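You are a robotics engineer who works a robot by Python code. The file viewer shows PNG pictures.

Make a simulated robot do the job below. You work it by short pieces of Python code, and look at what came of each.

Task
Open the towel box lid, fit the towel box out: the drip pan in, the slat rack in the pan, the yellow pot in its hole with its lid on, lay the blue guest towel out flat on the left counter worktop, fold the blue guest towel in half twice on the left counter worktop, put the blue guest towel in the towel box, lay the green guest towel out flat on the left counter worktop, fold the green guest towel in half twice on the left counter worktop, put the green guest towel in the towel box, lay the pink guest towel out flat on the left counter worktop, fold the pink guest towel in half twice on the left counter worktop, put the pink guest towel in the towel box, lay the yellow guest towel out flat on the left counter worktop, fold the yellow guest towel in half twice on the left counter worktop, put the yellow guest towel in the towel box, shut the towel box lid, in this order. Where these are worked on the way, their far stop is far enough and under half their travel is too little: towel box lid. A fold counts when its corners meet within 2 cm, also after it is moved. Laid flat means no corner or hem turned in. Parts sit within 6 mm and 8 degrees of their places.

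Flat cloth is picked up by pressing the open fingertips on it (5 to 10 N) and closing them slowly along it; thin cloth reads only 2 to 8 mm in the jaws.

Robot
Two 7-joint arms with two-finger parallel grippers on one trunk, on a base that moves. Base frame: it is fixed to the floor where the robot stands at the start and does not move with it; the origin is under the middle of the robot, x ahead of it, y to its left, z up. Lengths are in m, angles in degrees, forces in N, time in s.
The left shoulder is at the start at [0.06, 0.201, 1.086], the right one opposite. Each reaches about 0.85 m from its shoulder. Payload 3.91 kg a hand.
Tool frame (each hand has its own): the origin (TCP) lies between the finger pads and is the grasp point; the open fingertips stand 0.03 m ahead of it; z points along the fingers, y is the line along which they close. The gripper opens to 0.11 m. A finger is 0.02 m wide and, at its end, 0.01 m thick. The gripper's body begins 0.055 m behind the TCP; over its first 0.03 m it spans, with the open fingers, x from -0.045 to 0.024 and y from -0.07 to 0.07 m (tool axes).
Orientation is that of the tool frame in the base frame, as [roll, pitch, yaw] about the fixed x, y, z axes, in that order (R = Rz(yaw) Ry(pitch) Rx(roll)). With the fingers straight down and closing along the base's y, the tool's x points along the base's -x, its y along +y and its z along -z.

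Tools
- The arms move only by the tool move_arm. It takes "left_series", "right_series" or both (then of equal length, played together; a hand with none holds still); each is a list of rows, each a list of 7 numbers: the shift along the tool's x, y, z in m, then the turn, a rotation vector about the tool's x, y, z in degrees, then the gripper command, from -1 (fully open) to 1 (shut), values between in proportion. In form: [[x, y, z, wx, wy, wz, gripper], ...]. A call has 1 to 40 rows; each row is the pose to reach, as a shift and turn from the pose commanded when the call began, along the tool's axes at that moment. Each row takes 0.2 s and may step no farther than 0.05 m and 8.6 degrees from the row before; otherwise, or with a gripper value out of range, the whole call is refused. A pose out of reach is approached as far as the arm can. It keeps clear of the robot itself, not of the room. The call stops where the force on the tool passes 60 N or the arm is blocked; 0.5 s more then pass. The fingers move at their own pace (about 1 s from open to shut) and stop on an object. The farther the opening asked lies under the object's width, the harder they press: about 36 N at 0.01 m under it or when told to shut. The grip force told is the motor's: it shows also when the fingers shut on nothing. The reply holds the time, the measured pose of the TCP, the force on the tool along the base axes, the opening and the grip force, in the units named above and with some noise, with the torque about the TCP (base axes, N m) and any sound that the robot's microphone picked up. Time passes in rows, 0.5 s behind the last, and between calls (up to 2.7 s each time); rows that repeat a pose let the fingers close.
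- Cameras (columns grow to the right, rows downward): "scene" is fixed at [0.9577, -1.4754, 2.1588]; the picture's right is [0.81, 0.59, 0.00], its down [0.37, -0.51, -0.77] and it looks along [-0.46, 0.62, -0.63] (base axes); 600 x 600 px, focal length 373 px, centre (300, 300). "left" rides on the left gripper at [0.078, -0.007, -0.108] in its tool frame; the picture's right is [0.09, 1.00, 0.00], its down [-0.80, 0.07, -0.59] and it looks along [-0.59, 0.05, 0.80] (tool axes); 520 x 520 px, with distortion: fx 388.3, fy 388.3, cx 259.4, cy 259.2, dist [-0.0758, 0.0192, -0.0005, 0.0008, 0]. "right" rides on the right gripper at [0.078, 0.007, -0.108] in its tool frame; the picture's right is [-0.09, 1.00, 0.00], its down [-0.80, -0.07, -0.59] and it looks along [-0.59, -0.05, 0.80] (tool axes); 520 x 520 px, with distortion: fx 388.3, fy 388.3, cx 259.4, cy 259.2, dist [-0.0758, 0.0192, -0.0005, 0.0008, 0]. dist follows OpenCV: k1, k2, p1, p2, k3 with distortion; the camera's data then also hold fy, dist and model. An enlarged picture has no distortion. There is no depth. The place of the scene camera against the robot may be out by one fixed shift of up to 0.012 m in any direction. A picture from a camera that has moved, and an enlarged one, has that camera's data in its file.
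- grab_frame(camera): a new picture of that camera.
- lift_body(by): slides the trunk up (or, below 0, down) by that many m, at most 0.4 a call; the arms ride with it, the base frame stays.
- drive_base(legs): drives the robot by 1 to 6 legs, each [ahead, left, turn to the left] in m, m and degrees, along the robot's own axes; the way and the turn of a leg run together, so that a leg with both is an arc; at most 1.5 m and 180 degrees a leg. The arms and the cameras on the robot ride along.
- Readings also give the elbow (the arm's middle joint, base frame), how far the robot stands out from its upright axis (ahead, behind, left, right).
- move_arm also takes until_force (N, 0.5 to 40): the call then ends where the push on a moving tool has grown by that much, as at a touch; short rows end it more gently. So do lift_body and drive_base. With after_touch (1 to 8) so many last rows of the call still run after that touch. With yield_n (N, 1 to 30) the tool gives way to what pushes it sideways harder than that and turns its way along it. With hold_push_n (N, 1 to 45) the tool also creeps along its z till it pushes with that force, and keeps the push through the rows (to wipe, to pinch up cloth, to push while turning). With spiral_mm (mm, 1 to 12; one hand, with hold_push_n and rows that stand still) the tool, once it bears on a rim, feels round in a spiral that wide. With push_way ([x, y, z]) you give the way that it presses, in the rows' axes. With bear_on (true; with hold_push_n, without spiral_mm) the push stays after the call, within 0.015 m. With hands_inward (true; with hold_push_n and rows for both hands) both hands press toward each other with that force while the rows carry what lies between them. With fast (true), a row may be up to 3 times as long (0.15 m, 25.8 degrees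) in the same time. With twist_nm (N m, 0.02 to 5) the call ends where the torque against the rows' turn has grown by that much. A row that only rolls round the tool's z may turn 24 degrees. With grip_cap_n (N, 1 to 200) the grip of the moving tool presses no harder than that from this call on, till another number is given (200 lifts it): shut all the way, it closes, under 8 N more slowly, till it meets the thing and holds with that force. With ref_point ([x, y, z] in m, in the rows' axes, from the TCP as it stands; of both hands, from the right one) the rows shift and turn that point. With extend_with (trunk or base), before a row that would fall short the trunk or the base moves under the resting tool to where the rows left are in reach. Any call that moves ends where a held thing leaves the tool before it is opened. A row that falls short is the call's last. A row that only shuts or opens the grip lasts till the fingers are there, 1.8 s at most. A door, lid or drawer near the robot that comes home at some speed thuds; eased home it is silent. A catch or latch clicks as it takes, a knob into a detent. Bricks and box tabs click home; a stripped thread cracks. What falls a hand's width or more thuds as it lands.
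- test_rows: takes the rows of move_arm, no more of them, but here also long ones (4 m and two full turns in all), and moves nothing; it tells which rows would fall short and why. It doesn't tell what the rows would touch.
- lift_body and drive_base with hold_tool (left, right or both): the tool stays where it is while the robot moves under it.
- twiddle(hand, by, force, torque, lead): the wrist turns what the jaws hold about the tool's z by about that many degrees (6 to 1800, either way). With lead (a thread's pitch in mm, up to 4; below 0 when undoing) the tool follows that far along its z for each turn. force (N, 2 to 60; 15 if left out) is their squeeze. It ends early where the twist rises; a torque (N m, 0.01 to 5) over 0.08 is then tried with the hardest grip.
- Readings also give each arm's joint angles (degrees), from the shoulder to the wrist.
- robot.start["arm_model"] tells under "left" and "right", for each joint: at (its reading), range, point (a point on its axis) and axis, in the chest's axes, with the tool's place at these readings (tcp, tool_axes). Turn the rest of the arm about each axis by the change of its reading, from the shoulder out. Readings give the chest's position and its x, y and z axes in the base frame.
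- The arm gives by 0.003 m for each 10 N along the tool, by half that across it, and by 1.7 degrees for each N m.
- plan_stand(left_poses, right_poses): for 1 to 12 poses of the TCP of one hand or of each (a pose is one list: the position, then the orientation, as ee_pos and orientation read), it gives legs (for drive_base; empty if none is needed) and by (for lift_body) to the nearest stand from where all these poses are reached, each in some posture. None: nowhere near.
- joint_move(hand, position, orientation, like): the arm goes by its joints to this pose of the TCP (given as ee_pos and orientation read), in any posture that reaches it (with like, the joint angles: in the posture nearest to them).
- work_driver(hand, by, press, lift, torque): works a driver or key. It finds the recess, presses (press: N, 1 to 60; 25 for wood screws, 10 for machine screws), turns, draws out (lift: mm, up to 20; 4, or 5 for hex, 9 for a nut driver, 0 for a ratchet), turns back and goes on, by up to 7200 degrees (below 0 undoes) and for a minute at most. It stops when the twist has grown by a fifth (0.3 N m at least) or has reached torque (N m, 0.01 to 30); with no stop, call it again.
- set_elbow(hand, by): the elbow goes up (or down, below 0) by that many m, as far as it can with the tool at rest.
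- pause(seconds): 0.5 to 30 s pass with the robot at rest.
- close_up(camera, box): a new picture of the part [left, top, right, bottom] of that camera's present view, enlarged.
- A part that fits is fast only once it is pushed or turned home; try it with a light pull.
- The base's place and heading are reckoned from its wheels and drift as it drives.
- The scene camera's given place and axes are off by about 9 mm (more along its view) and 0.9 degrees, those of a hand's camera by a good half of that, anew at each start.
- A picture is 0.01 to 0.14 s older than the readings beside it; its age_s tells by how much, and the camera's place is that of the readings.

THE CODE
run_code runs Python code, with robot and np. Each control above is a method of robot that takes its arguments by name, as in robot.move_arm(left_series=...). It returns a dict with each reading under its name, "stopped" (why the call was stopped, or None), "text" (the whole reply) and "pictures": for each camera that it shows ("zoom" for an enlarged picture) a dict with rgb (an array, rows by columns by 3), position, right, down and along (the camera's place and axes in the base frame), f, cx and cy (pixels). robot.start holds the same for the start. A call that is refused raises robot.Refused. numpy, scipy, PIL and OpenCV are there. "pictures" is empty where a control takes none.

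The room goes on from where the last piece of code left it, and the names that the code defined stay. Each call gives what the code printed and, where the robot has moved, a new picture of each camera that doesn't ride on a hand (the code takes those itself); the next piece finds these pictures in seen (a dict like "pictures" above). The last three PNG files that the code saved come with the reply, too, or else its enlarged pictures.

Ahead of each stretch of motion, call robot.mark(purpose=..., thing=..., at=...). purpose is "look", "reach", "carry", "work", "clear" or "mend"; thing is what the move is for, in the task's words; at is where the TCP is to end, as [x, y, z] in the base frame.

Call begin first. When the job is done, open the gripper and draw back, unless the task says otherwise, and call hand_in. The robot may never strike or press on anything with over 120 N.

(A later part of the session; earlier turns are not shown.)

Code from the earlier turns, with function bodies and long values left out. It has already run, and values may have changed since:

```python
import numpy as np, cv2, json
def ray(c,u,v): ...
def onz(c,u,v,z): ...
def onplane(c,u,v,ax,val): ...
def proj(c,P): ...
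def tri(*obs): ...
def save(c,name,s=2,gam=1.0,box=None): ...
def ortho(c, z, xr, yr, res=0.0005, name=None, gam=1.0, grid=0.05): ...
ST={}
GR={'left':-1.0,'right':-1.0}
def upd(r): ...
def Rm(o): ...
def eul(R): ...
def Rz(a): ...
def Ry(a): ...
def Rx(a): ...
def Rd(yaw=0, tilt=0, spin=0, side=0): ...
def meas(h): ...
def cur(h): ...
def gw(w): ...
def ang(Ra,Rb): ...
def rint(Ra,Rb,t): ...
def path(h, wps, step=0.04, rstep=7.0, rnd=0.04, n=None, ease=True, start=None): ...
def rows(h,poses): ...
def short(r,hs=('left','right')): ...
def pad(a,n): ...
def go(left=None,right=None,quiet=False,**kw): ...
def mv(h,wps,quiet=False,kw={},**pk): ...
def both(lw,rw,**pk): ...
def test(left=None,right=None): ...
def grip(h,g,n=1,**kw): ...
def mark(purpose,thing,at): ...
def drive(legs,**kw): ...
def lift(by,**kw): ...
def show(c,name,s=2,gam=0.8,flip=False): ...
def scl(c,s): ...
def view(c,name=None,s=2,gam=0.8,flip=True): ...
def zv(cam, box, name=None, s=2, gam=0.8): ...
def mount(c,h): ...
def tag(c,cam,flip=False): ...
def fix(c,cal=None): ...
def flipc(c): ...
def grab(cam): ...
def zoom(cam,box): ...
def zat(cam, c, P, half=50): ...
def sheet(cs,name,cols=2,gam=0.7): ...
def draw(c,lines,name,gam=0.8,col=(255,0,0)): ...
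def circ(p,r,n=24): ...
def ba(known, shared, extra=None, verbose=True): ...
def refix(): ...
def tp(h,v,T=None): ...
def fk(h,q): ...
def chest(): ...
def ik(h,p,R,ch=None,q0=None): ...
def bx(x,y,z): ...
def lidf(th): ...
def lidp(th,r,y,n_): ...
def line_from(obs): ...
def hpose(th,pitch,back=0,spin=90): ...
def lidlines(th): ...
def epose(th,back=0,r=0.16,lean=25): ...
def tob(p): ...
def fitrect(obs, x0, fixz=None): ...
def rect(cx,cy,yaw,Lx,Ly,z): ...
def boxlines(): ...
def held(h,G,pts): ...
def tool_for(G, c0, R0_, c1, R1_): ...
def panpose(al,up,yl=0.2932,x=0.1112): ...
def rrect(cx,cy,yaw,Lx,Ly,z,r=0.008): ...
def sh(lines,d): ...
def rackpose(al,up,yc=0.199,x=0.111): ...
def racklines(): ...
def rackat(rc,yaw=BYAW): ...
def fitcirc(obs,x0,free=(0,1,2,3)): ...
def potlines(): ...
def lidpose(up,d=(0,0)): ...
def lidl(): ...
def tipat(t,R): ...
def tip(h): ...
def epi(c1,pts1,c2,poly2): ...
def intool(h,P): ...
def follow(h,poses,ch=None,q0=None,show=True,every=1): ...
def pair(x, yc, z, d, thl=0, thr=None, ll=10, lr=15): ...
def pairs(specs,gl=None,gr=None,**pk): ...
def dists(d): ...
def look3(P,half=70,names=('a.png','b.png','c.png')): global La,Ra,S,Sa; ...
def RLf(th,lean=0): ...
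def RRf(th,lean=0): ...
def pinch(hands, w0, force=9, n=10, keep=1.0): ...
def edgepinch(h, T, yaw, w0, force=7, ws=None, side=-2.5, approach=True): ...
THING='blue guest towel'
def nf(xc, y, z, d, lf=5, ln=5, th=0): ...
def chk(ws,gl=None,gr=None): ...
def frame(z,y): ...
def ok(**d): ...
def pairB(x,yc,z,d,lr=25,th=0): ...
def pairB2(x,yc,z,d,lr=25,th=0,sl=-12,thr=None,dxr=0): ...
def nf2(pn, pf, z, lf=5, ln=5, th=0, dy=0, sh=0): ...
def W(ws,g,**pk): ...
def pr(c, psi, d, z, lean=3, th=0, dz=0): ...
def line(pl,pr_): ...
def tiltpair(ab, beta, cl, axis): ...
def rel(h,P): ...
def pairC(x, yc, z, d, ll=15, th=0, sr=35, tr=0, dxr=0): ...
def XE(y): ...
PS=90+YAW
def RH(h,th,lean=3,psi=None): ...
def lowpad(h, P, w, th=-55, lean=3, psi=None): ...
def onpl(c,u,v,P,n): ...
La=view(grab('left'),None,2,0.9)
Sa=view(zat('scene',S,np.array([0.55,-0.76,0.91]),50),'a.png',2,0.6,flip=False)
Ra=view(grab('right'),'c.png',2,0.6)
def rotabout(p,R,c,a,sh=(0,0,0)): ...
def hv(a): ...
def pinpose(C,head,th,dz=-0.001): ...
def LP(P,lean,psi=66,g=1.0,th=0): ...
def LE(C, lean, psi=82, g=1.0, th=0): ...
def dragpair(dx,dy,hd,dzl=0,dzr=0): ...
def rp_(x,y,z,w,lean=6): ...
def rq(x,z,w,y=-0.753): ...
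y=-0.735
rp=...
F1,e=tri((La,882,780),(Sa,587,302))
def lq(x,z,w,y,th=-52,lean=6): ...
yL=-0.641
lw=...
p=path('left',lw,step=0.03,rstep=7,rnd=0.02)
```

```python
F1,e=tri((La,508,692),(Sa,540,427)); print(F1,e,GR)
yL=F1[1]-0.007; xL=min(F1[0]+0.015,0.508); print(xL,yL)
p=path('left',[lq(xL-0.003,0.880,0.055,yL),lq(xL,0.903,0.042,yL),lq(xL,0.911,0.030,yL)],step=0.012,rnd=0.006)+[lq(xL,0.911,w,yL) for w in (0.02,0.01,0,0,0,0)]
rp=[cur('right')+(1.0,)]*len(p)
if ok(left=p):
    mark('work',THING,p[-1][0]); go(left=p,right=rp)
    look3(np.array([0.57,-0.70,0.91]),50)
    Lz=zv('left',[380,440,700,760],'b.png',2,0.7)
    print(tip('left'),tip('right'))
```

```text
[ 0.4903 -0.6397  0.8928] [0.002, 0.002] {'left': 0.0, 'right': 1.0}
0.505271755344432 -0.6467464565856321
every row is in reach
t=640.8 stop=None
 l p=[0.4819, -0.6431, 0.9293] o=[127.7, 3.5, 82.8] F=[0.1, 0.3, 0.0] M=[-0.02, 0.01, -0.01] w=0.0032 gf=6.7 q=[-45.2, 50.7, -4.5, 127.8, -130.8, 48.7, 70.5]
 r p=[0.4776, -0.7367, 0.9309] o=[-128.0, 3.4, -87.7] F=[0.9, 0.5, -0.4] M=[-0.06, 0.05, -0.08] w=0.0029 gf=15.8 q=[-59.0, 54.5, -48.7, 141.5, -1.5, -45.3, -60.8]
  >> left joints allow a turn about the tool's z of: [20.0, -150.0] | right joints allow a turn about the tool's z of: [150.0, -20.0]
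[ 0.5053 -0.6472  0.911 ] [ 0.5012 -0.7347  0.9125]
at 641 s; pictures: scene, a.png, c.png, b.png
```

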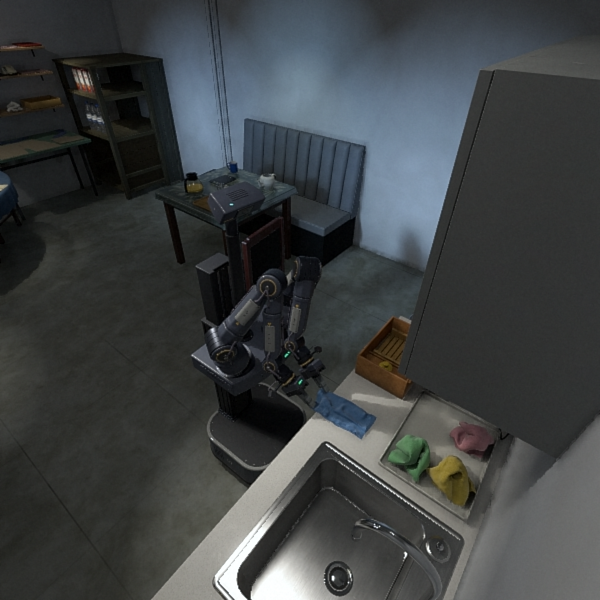

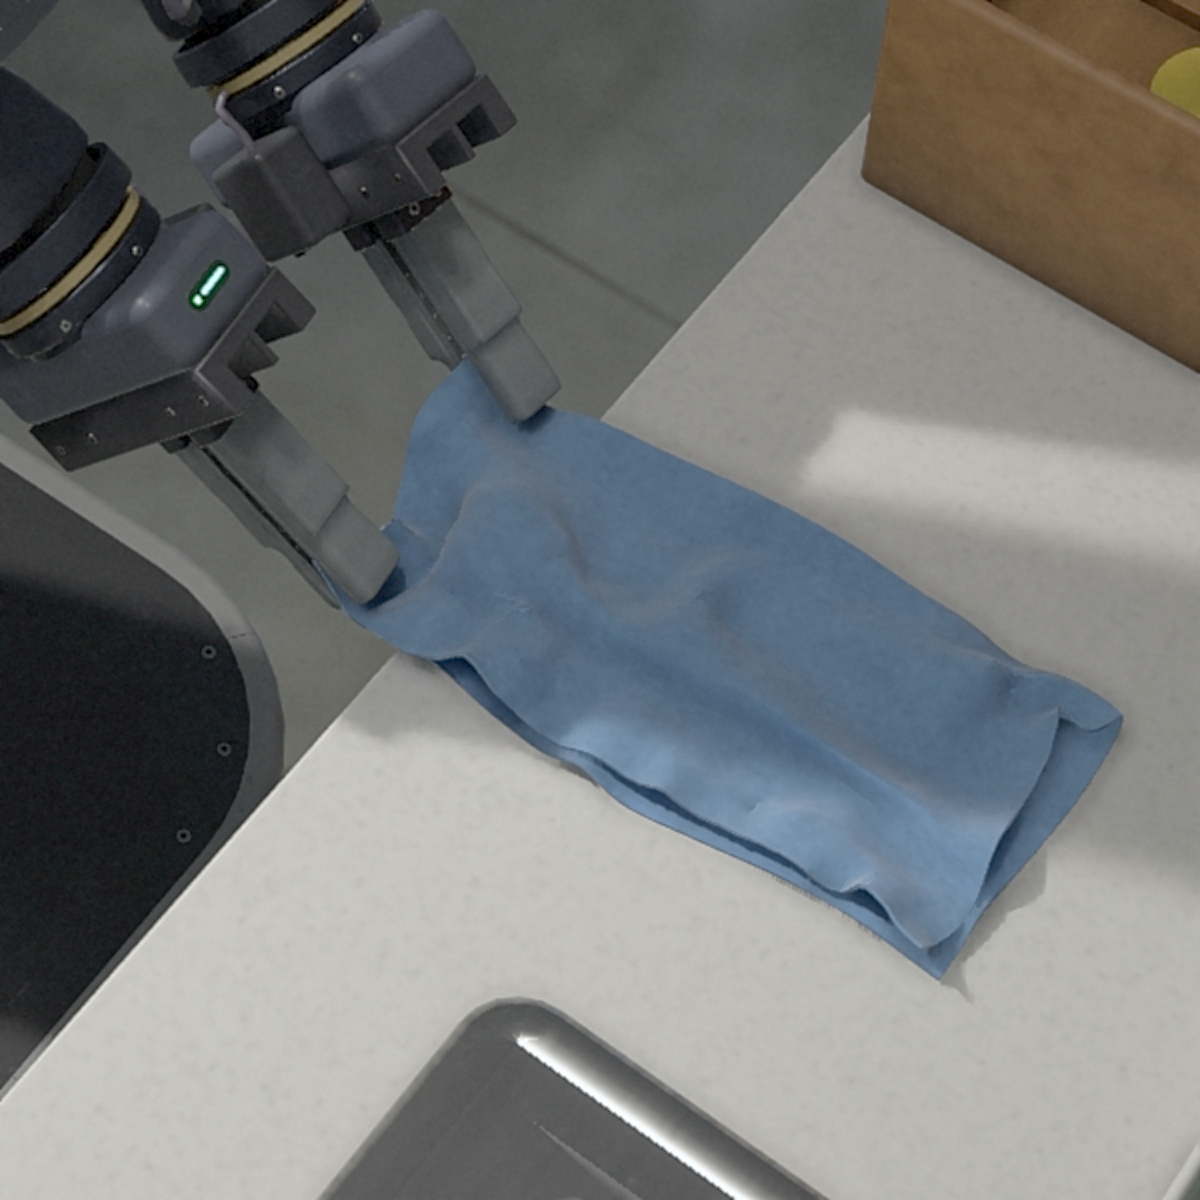

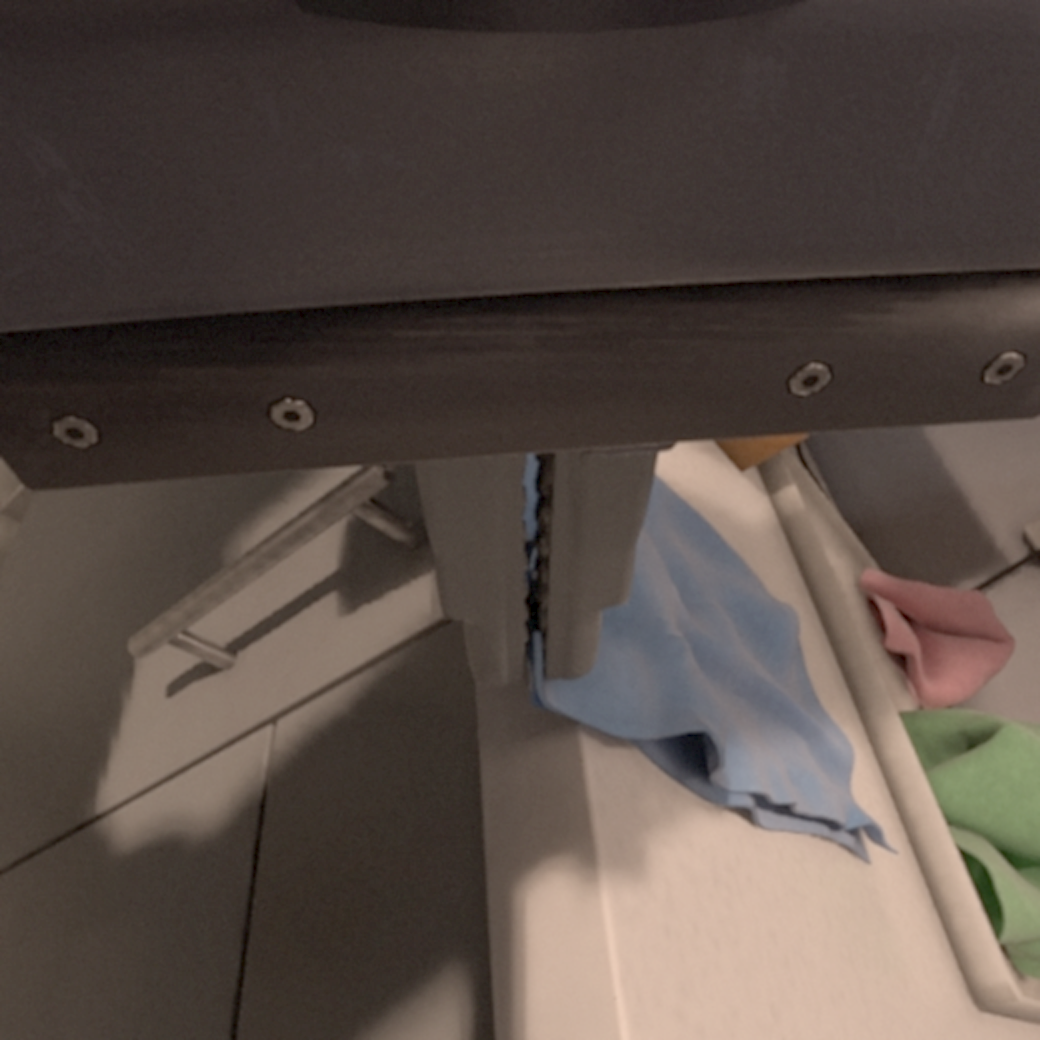

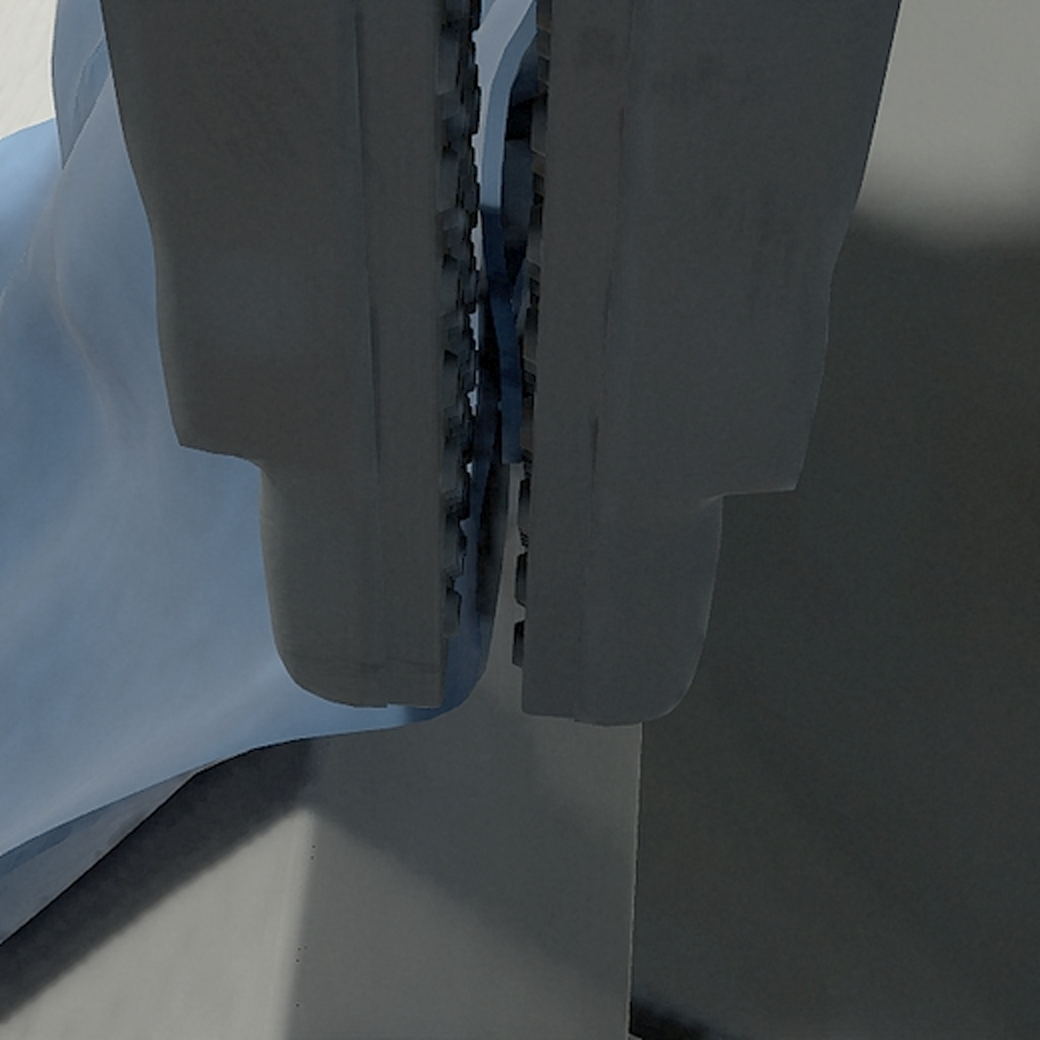

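```python
c0,psi0,d0=line(tip('left'),tip('right')); print(c0,psi0,d0)
d0=0.088
ws=[pr((0.508,-0.690),87,d0,0.935,6,-48),pr((0.522,-0.686),86.5,d0,0.98,6,-30),pr((0.535,-0.682),86,d0,1.02,6,-10)]
d=W(ws,1.0,step=0.018,rstep=5,rnd=0.02)
if ok(**d):
    mark('work',THING,ws[-1][1][0]); go(**d)
    look3(np.array([0.57,-0.70,0.94]),50)
```

```text
[ 0.5032 -0.6909] 87.29553252168637 0.0875681562628319
every row is in reach
t=643.5 stop=None
 l p=[0.5332, -0.6354, 1.0494] o=[170.1, 5.9, 84.9] F=[-0.6, -0.4, -0.2] M=[0.08, -0.1, 0.03] w=0.0032 gf=6.4 q=[-21.7, 36.2, 14.5, 90.9, -30.5, 57.0, -43.3]
 r p=[0.5256, -0.7277, 1.0508] o=[-170.0, 5.7, -93.3] F=[0.1, 0.4, -0.2] M=[-0.08, 0.02, -0.03] w=0.0029 gf=15.7 q=[-44.9, 28.0, -33.9, 100.4, -1.9, 49.5, -73.7]
  >> left joints allow a turn about the tool's z of: [140.0, -150.0] | right joints allow a turn about the tool's z of: [150.0, -120.0]
at 643 s; pictures: scene, a.png, b.png, c.png
```

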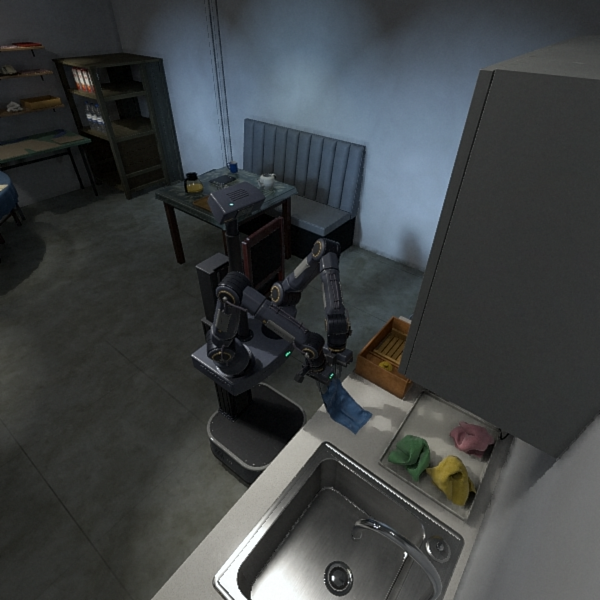

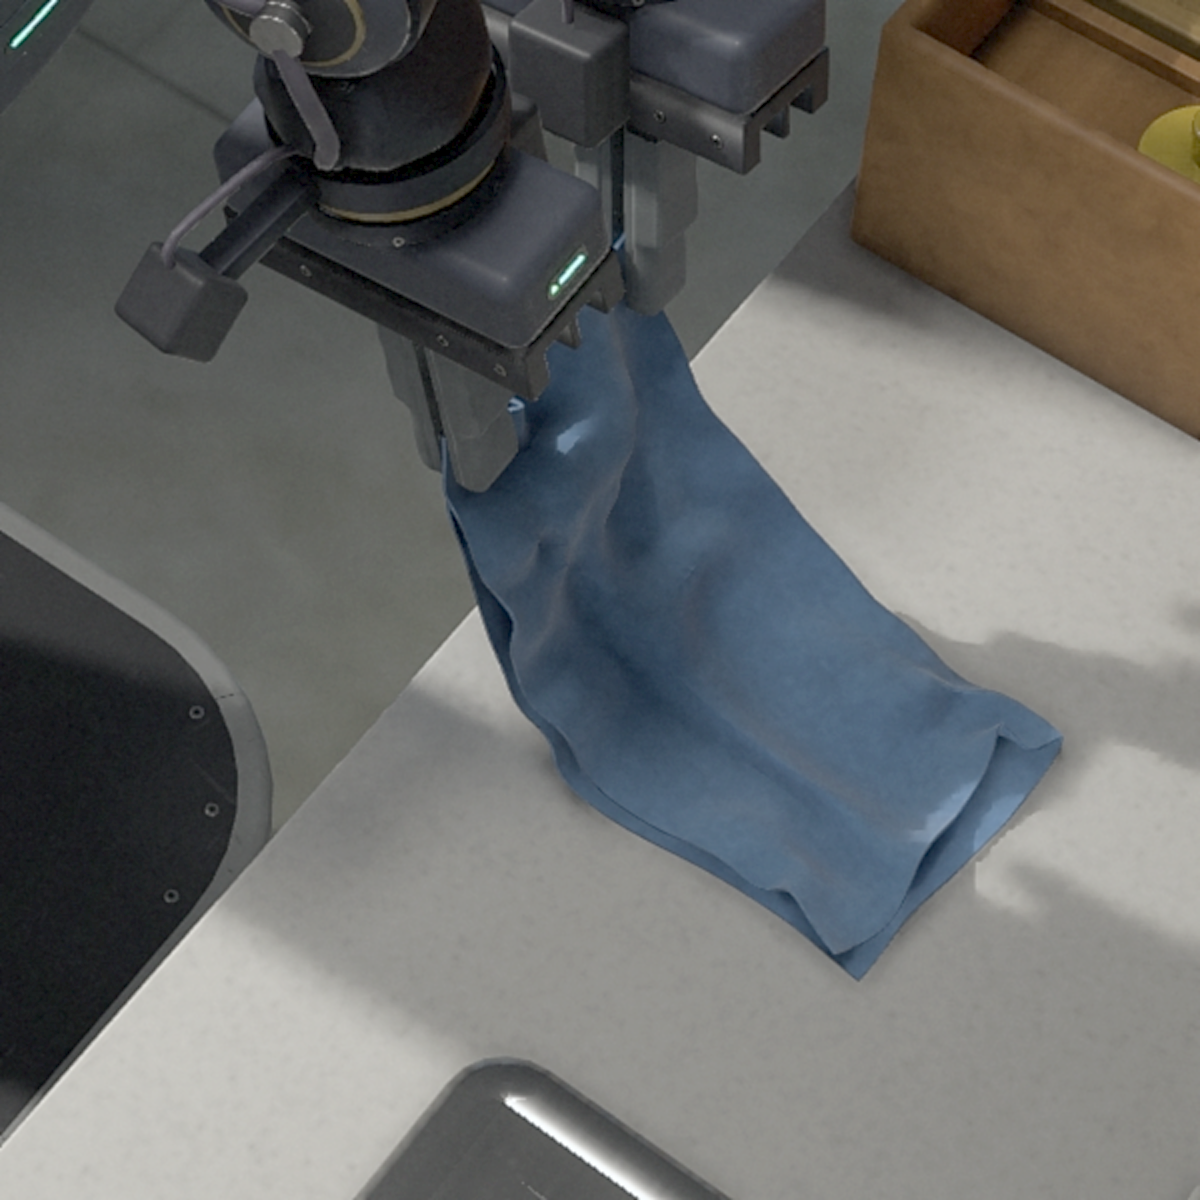

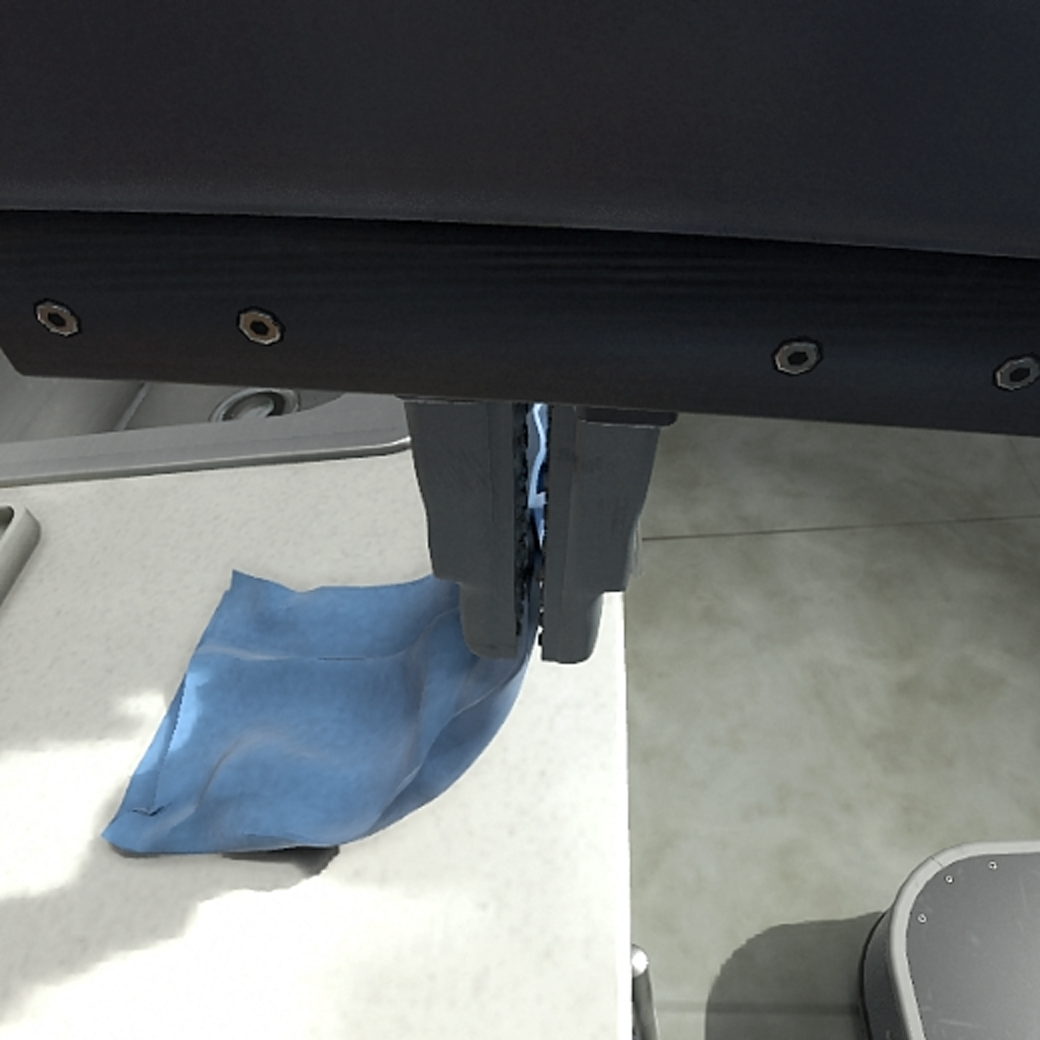

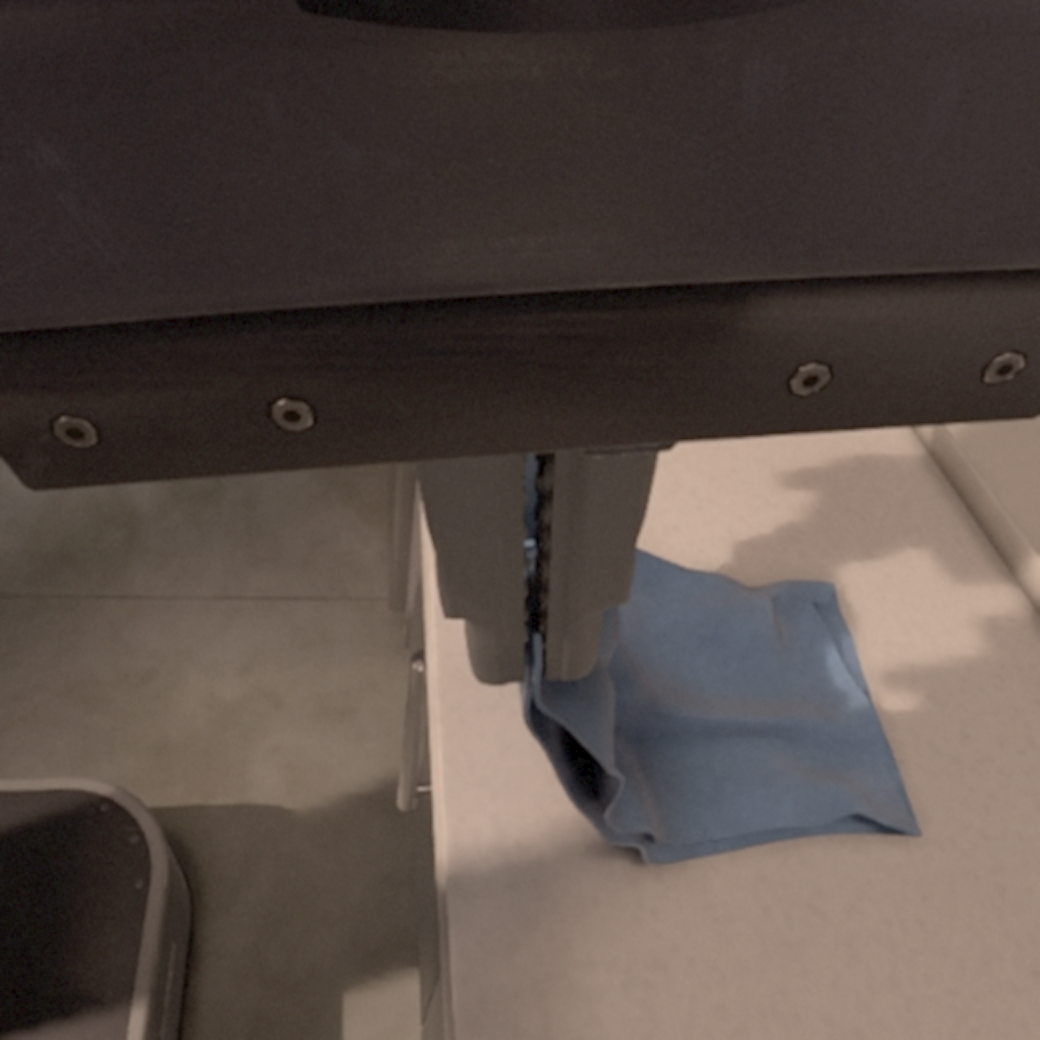

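```python
print('K2',tri((Ra,920,835),(Sa,859,980)),tri((La,233,570),(Sa,839,953)),onz(Ra,920,835,0.912))
print('F2',tri((Ra,835,584),(La,103,836)))
for x in (0.63,0.645,0.66,0.675):
    for th in (15,25,35):
        l,r=pr((x,-0.685),86,d0,0.925,8,th)
        print(x,th,round(ik('left',*l)[1],1),round(ik('right',*r)[1],1),ik('left',*l)[0][3].round())
```

```text
K2 (array([ 0.6944, -0.742 ,  0.9033]), [0.0014, 0.0014]) (array([ 0.6852, -0.7497,  0.9177]), [0.0032, 0.0032]) [ 0.6882 -0.7431  0.912 ]
F2 (array([ 0.699 , -0.6378,  0.9189]), [0.0012, 0.0012])
0.63 15 0.0 0.0 40.0
0.63 25 0.0 0.0 13.0
0.63 35 22.7 8.8 12.0
0.645 15 0.0 0.0 32.0
0.645 25 7.2 0.0 5.0
0.645 35 31.3 16.8 9.0
0.66 15 0.0 0.0 22.0
0.66 25 16.7 0.0 5.0
0.66 35 40.2 25.2 5.0
0.675 15 2.2 0.0 5.0
0.675 25 26.3 8.6 5.0
0.675 35 49.8 33.9 5.0
at 643 s; pictures: none, as the robot has not moved
```

```python
ws=[pr((0.510,-0.680),87,d0,1.030,6,-10),pr((0.548,-0.682),87,d0,1.026,6,2),pr((0.590,-0.685),87,d0,0.995,7,12)]
d=W(ws,1.0,step=0.014,rstep=5,rnd=0.006)
if ok(**d):
    mark('work',THING,ws[-1][1][0]); go(**d)
    look3(np.array([0.59,-0.70,0.94]),50)
```

```text
every row is in reach
t=646.1 stop=None
 l p=[0.599, -0.6387, 1.0243] o=[-168.2, 6.7, 88.2] F=[-0.4, -0.3, -0.1] M=[0.05, -0.07, 0.01] w=0.0032 gf=6.2 q=[-16.1, 57.1, 16.2, 56.8, -19.9, 84.7, -56.5]
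 r p=[0.5933, -0.7329, 1.025] o=[167.8, 6.6, -94.9] F=[-0.2, 0.4, 0.1] M=[-0.07, -0.04, 0.02] w=0.0029 gf=16.0 q=[-26.3, 49.0, -26.6, 67.1, 8.6, 80.7, -82.3]
  >> left joints allow a turn about the tool's z of: [130.0, -150.0] | right joints allow a turn about the tool's z of: [150.0, -100.0]
at 646 s; pictures: scene, a.png, b.png, c.png
```

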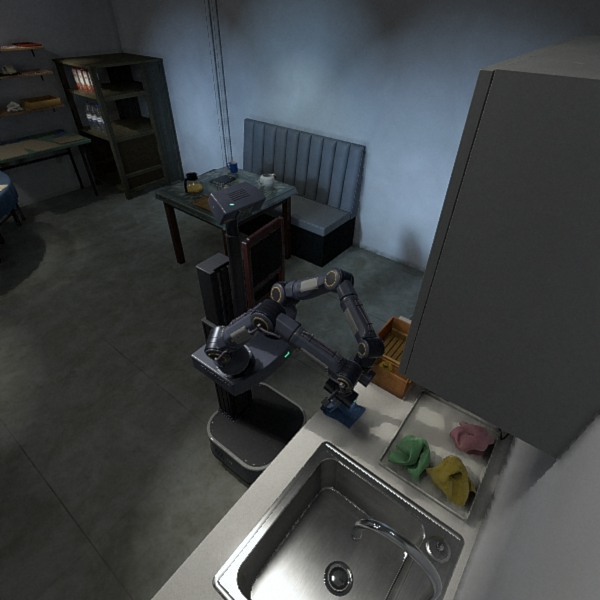

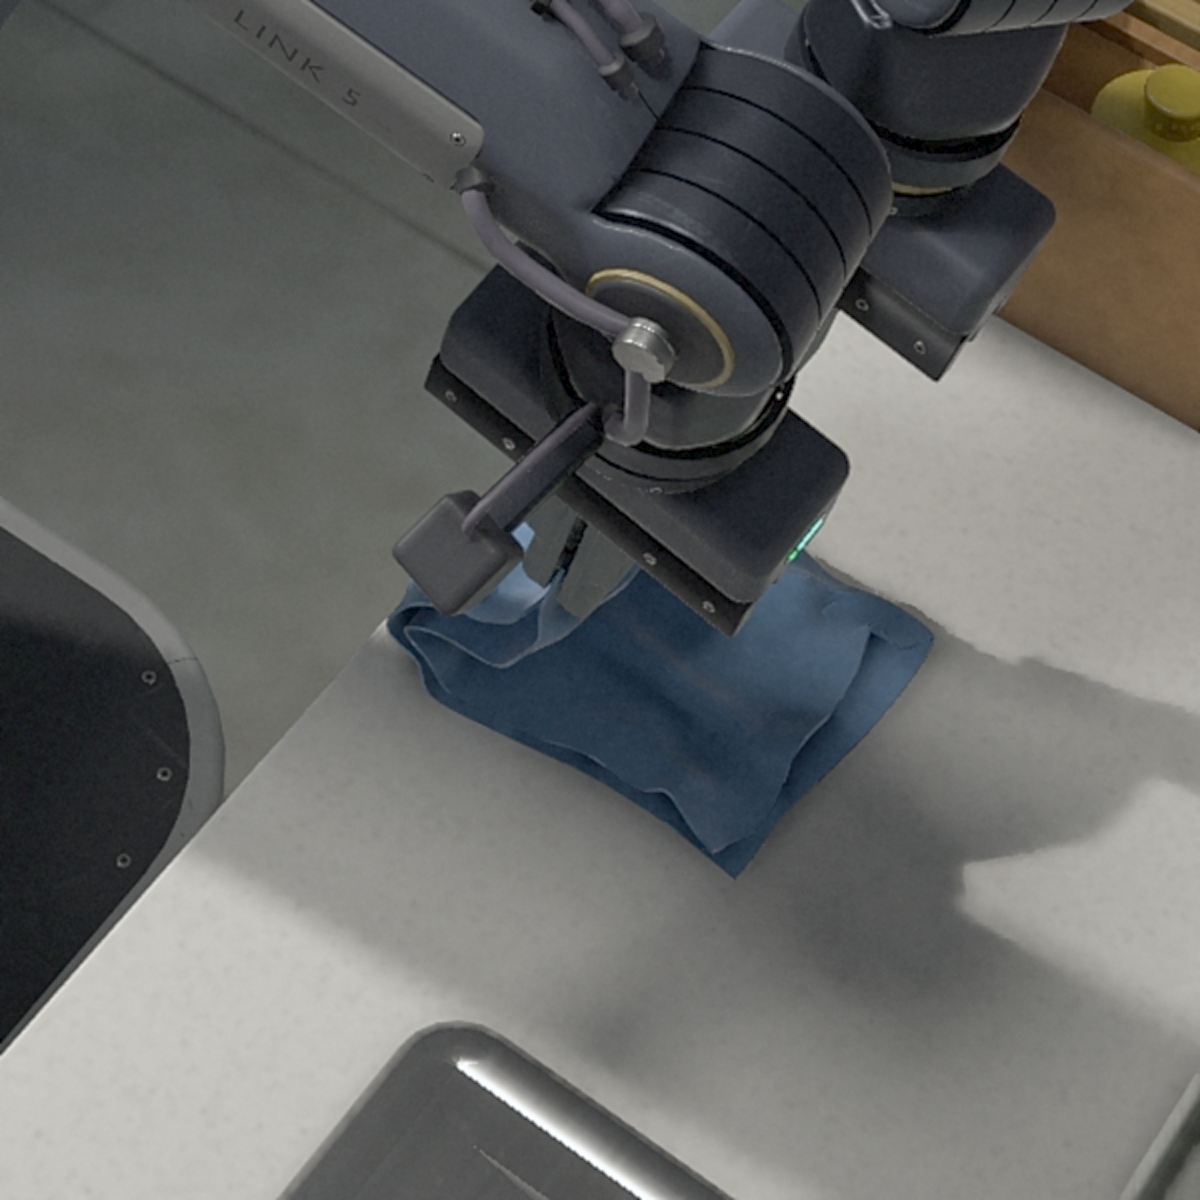

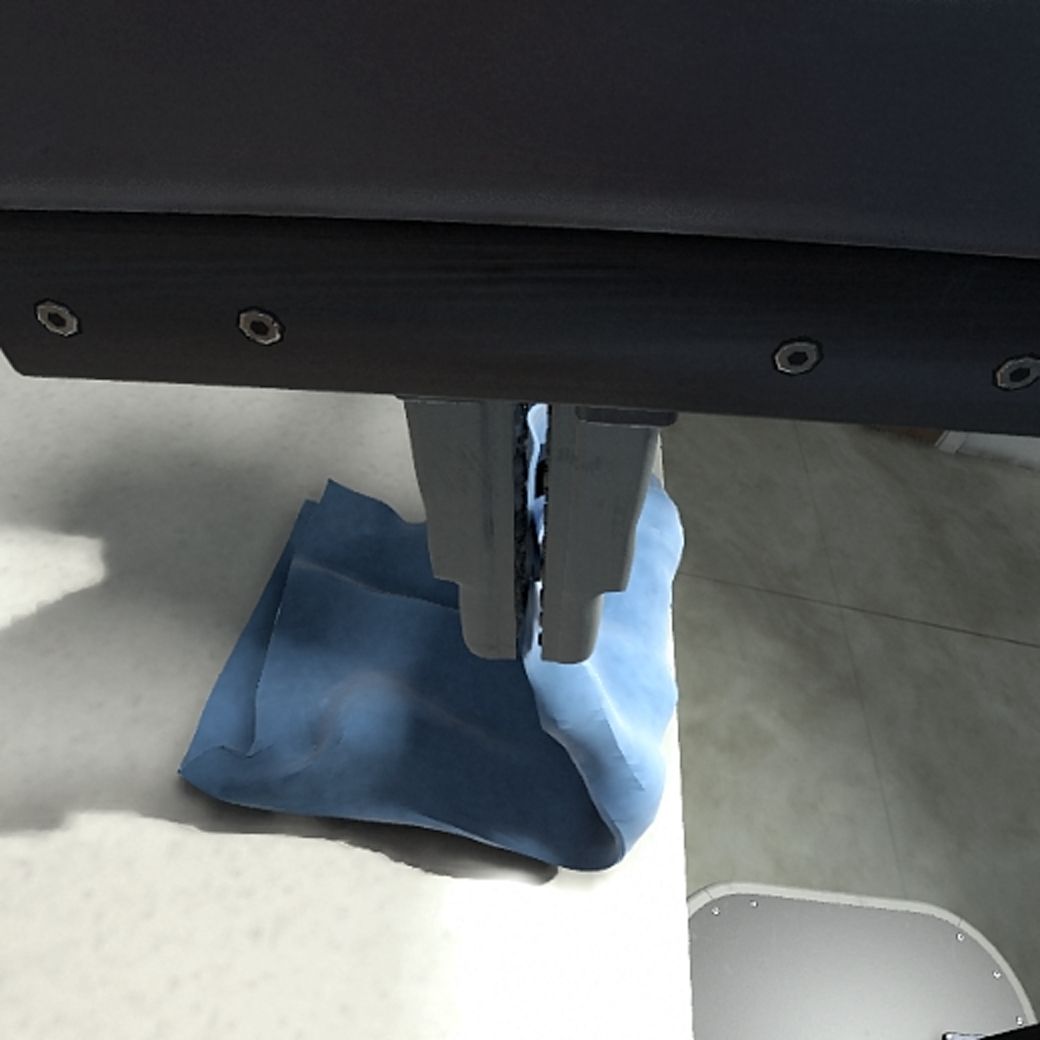

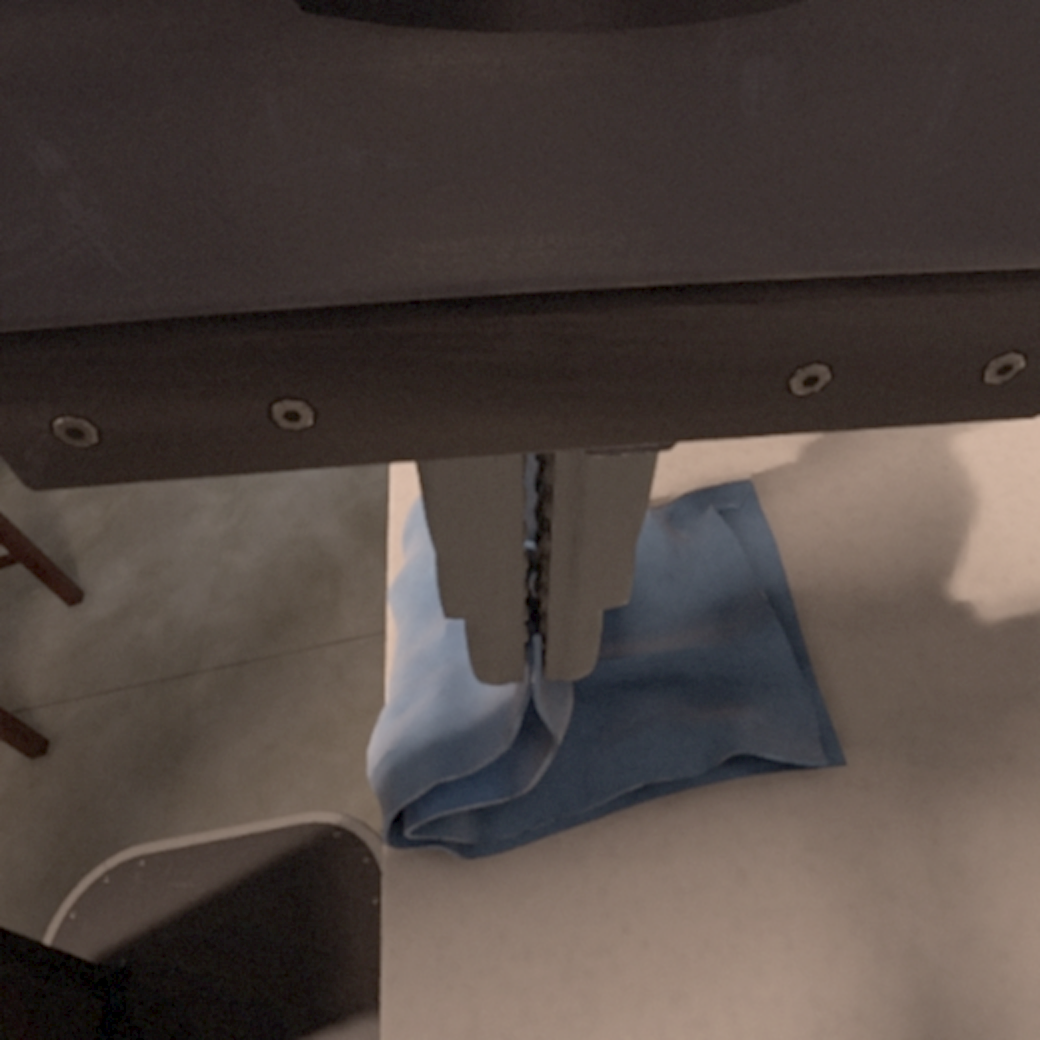

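```python
Kb,e=tri((Ra,845,764),(La,305,500)); Kt,e2=tri((Ra,825,765),(La,331,479)); print(Kb,e,Kt,e2)
print('F2',tri((Ra,752,480),(La,178,771)))
print('fold',tri((Ra,385,840),(Sa,388,622)), onz(La,660,800,0.925))
```

```text
[ 0.6583 -0.7375  0.9122] [0.0001, 0.0001] [ 0.6504 -0.7403  0.9223] [0.0004, 0.0004]
F2 (array([ 0.6692, -0.6319,  0.9188]), [0.0004, 0.0004])
fold (array([ 0.5207, -0.7189,  0.8937]), [0.0023, 0.0023]) [ 0.5397 -0.6377  0.925 ]
at 646 s; pictures: none, as the robot has not moved
```

```python
ws=[pr((0.625,-0.685),87,d0,0.968,8,17),pr((0.646,-0.685),87,d0,0.934,8,20)]
d=W(ws,1.0,step=0.012,rstep=5,rnd=0.02)
if ok(**d):
    mark('work',THING,ws[-1][1][0]); go(**d)
    look3(np.array([0.60,-0.70,0.92]),45)
    print(tip('left'),tip('right'))
```

```text
every row is in reach
t=648.5 stop=None
 l p=[0.6598, -0.6382, 0.9613] o=[-159.7, 7.2, 89.7] F=[-0.6, -0.6, -0.2] M=[0.09, -0.07, -0.01] w=0.0032 gf=6.3 q=[-15.6, 81.2, 15.1, 18.7, -19.1, 103.6, -65.8]
 r p=[0.6526, -0.7337, 0.9628] o=[159.7, 7.1, -96.0] F=[-0.2, 1.1, -0.1] M=[-0.15, -0.05, 0.05] w=0.0029 gf=15.6 q=[-15.4, 68.8, -23.0, 38.8, 11.5, 95.1, -82.2]
  >> left joints allow a turn about the tool's z of: [110.0, -160.0] | right joints allow a turn about the tool's z of: [160.0, -100.0]
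[ 0.6494 -0.6417  0.9334] [ 0.6426 -0.7292  0.9349]
at 648 s; pictures: scene, a.png, b.png, c.png
```

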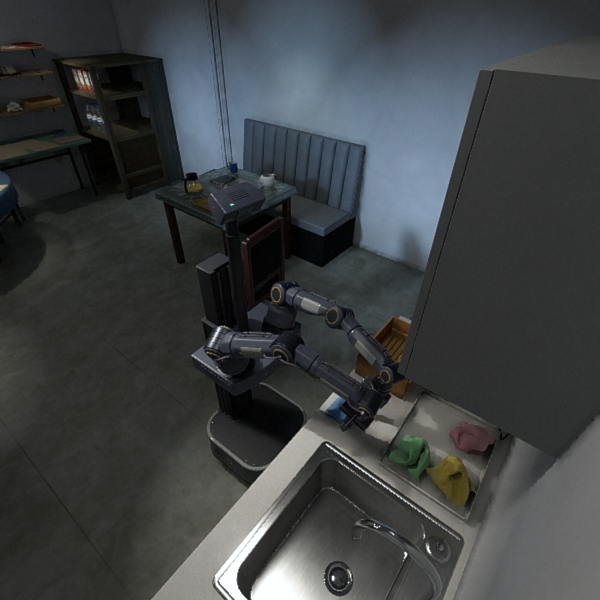

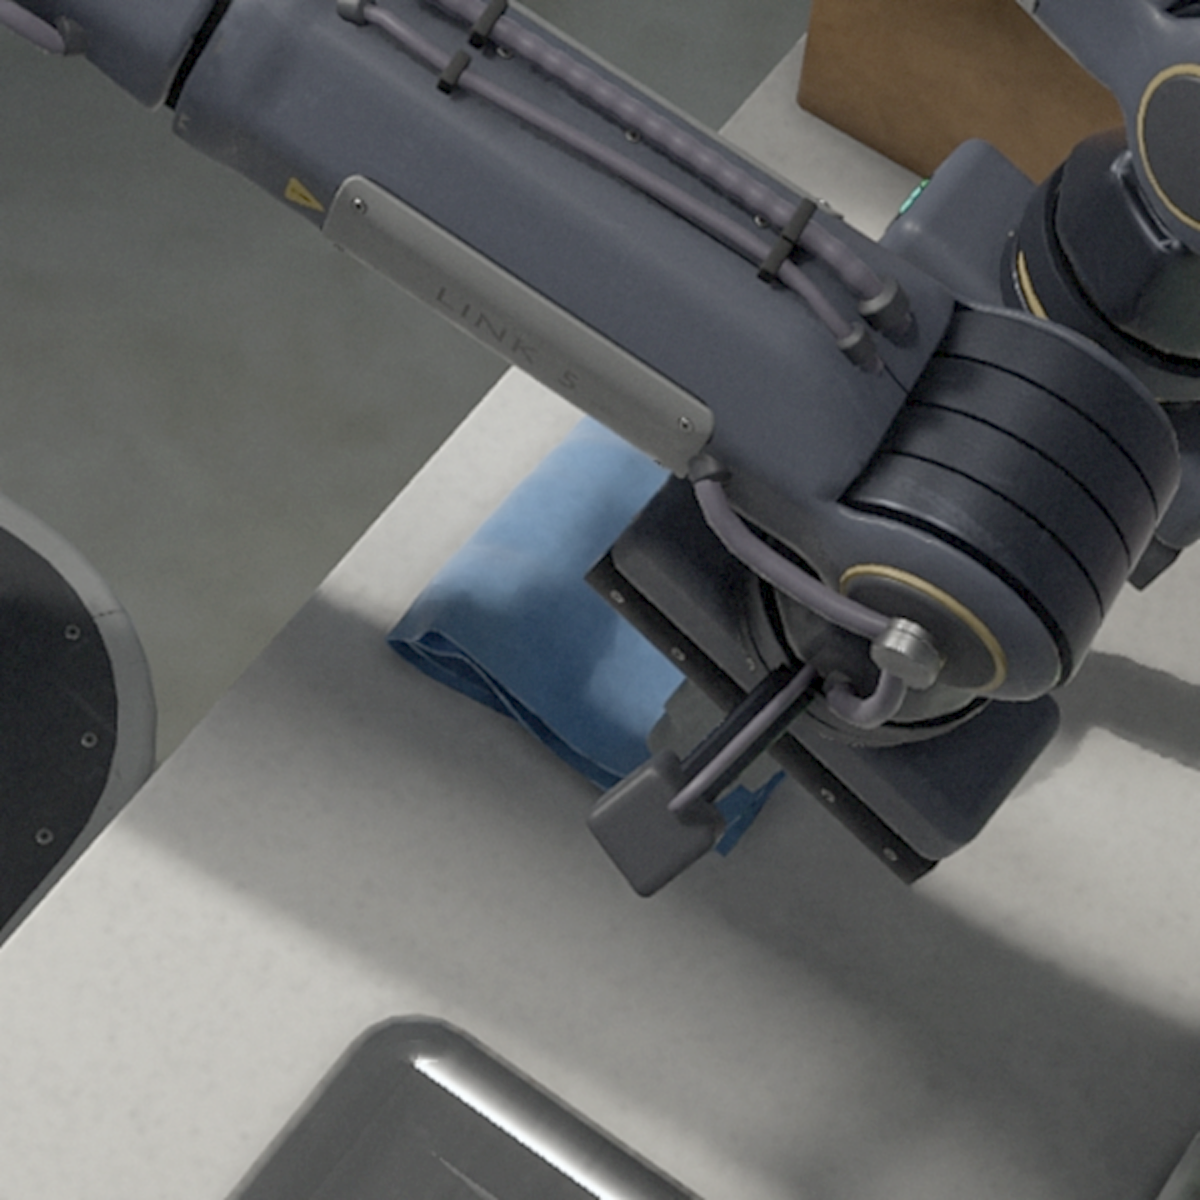

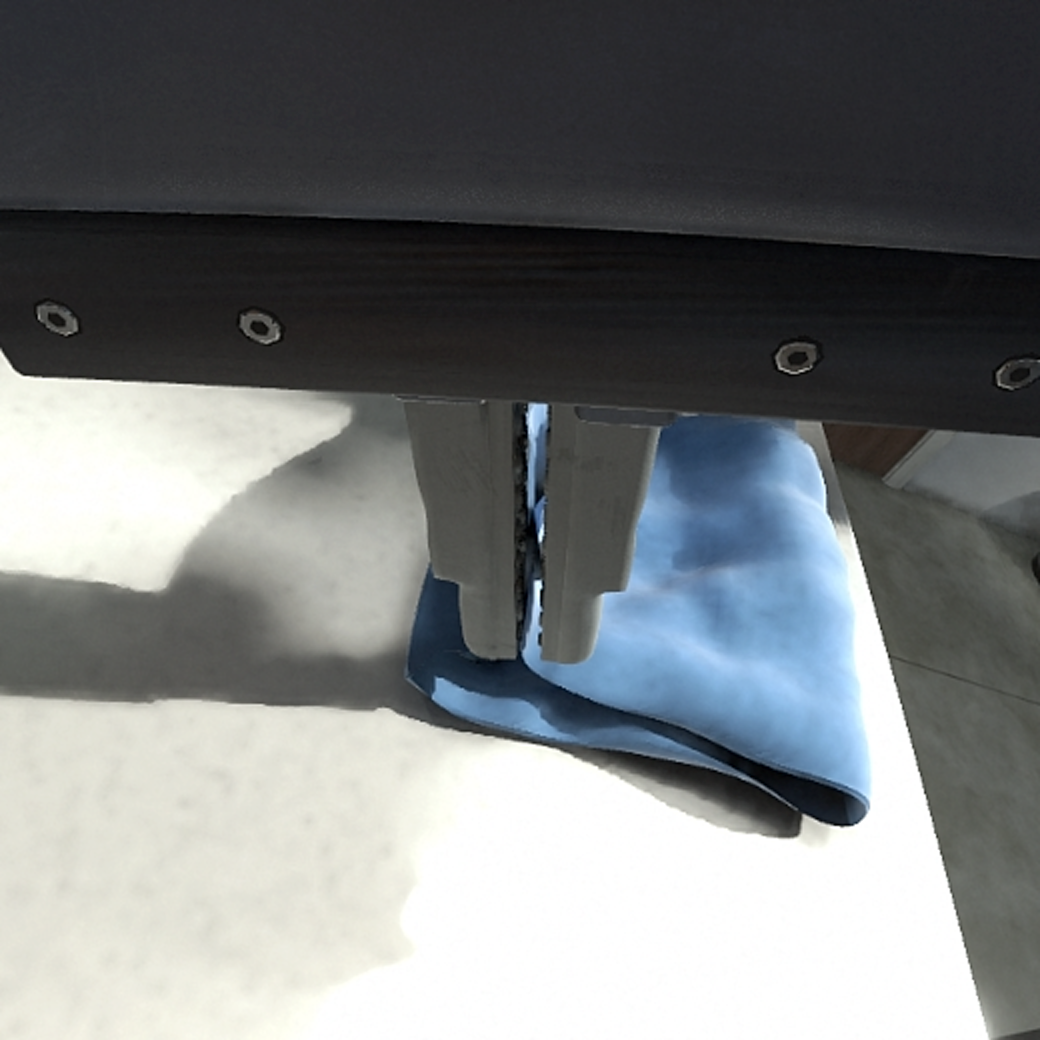

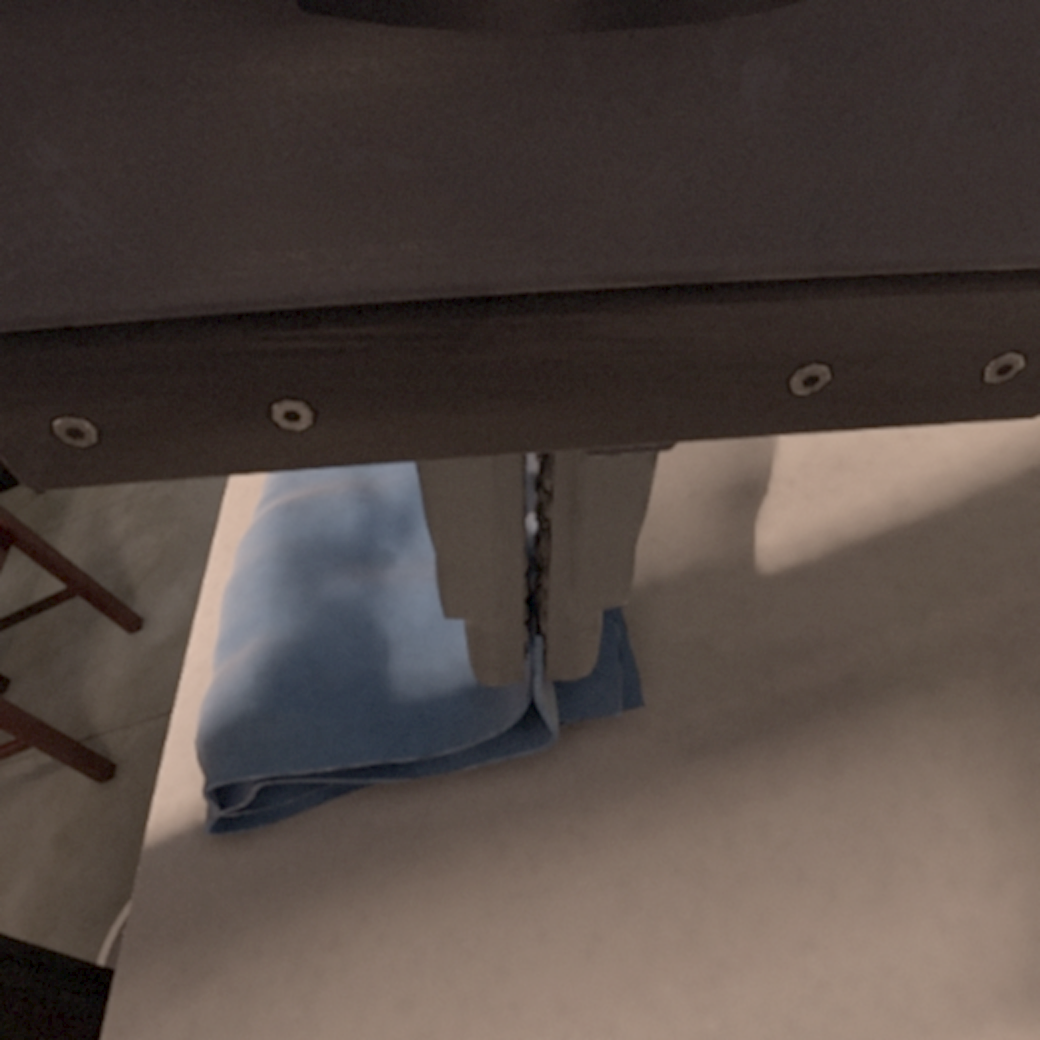

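```python
Rz_=zv('right',[440,560,700,820],'c.png',2,0.45)
print('K2b',onz(Ra,643,705,0.912),'K2t',onz(Ra,623,711,0.921),onz(Ra,623,711,0.917))
print('F2',onz(La,405,678,0.918))
print('sc',onz(Sa,724,856,0.912))
```

```text
K2b [ 0.6597 -0.7385  0.912 ] K2t [ 0.6564 -0.7435  0.921 ] [ 0.6558 -0.7412  0.917 ]
F2 [ 0.6711 -0.6307  0.918 ]
sc [ 0.6664 -0.7432  0.912 ]
at 648 s; pictures: c.png
```

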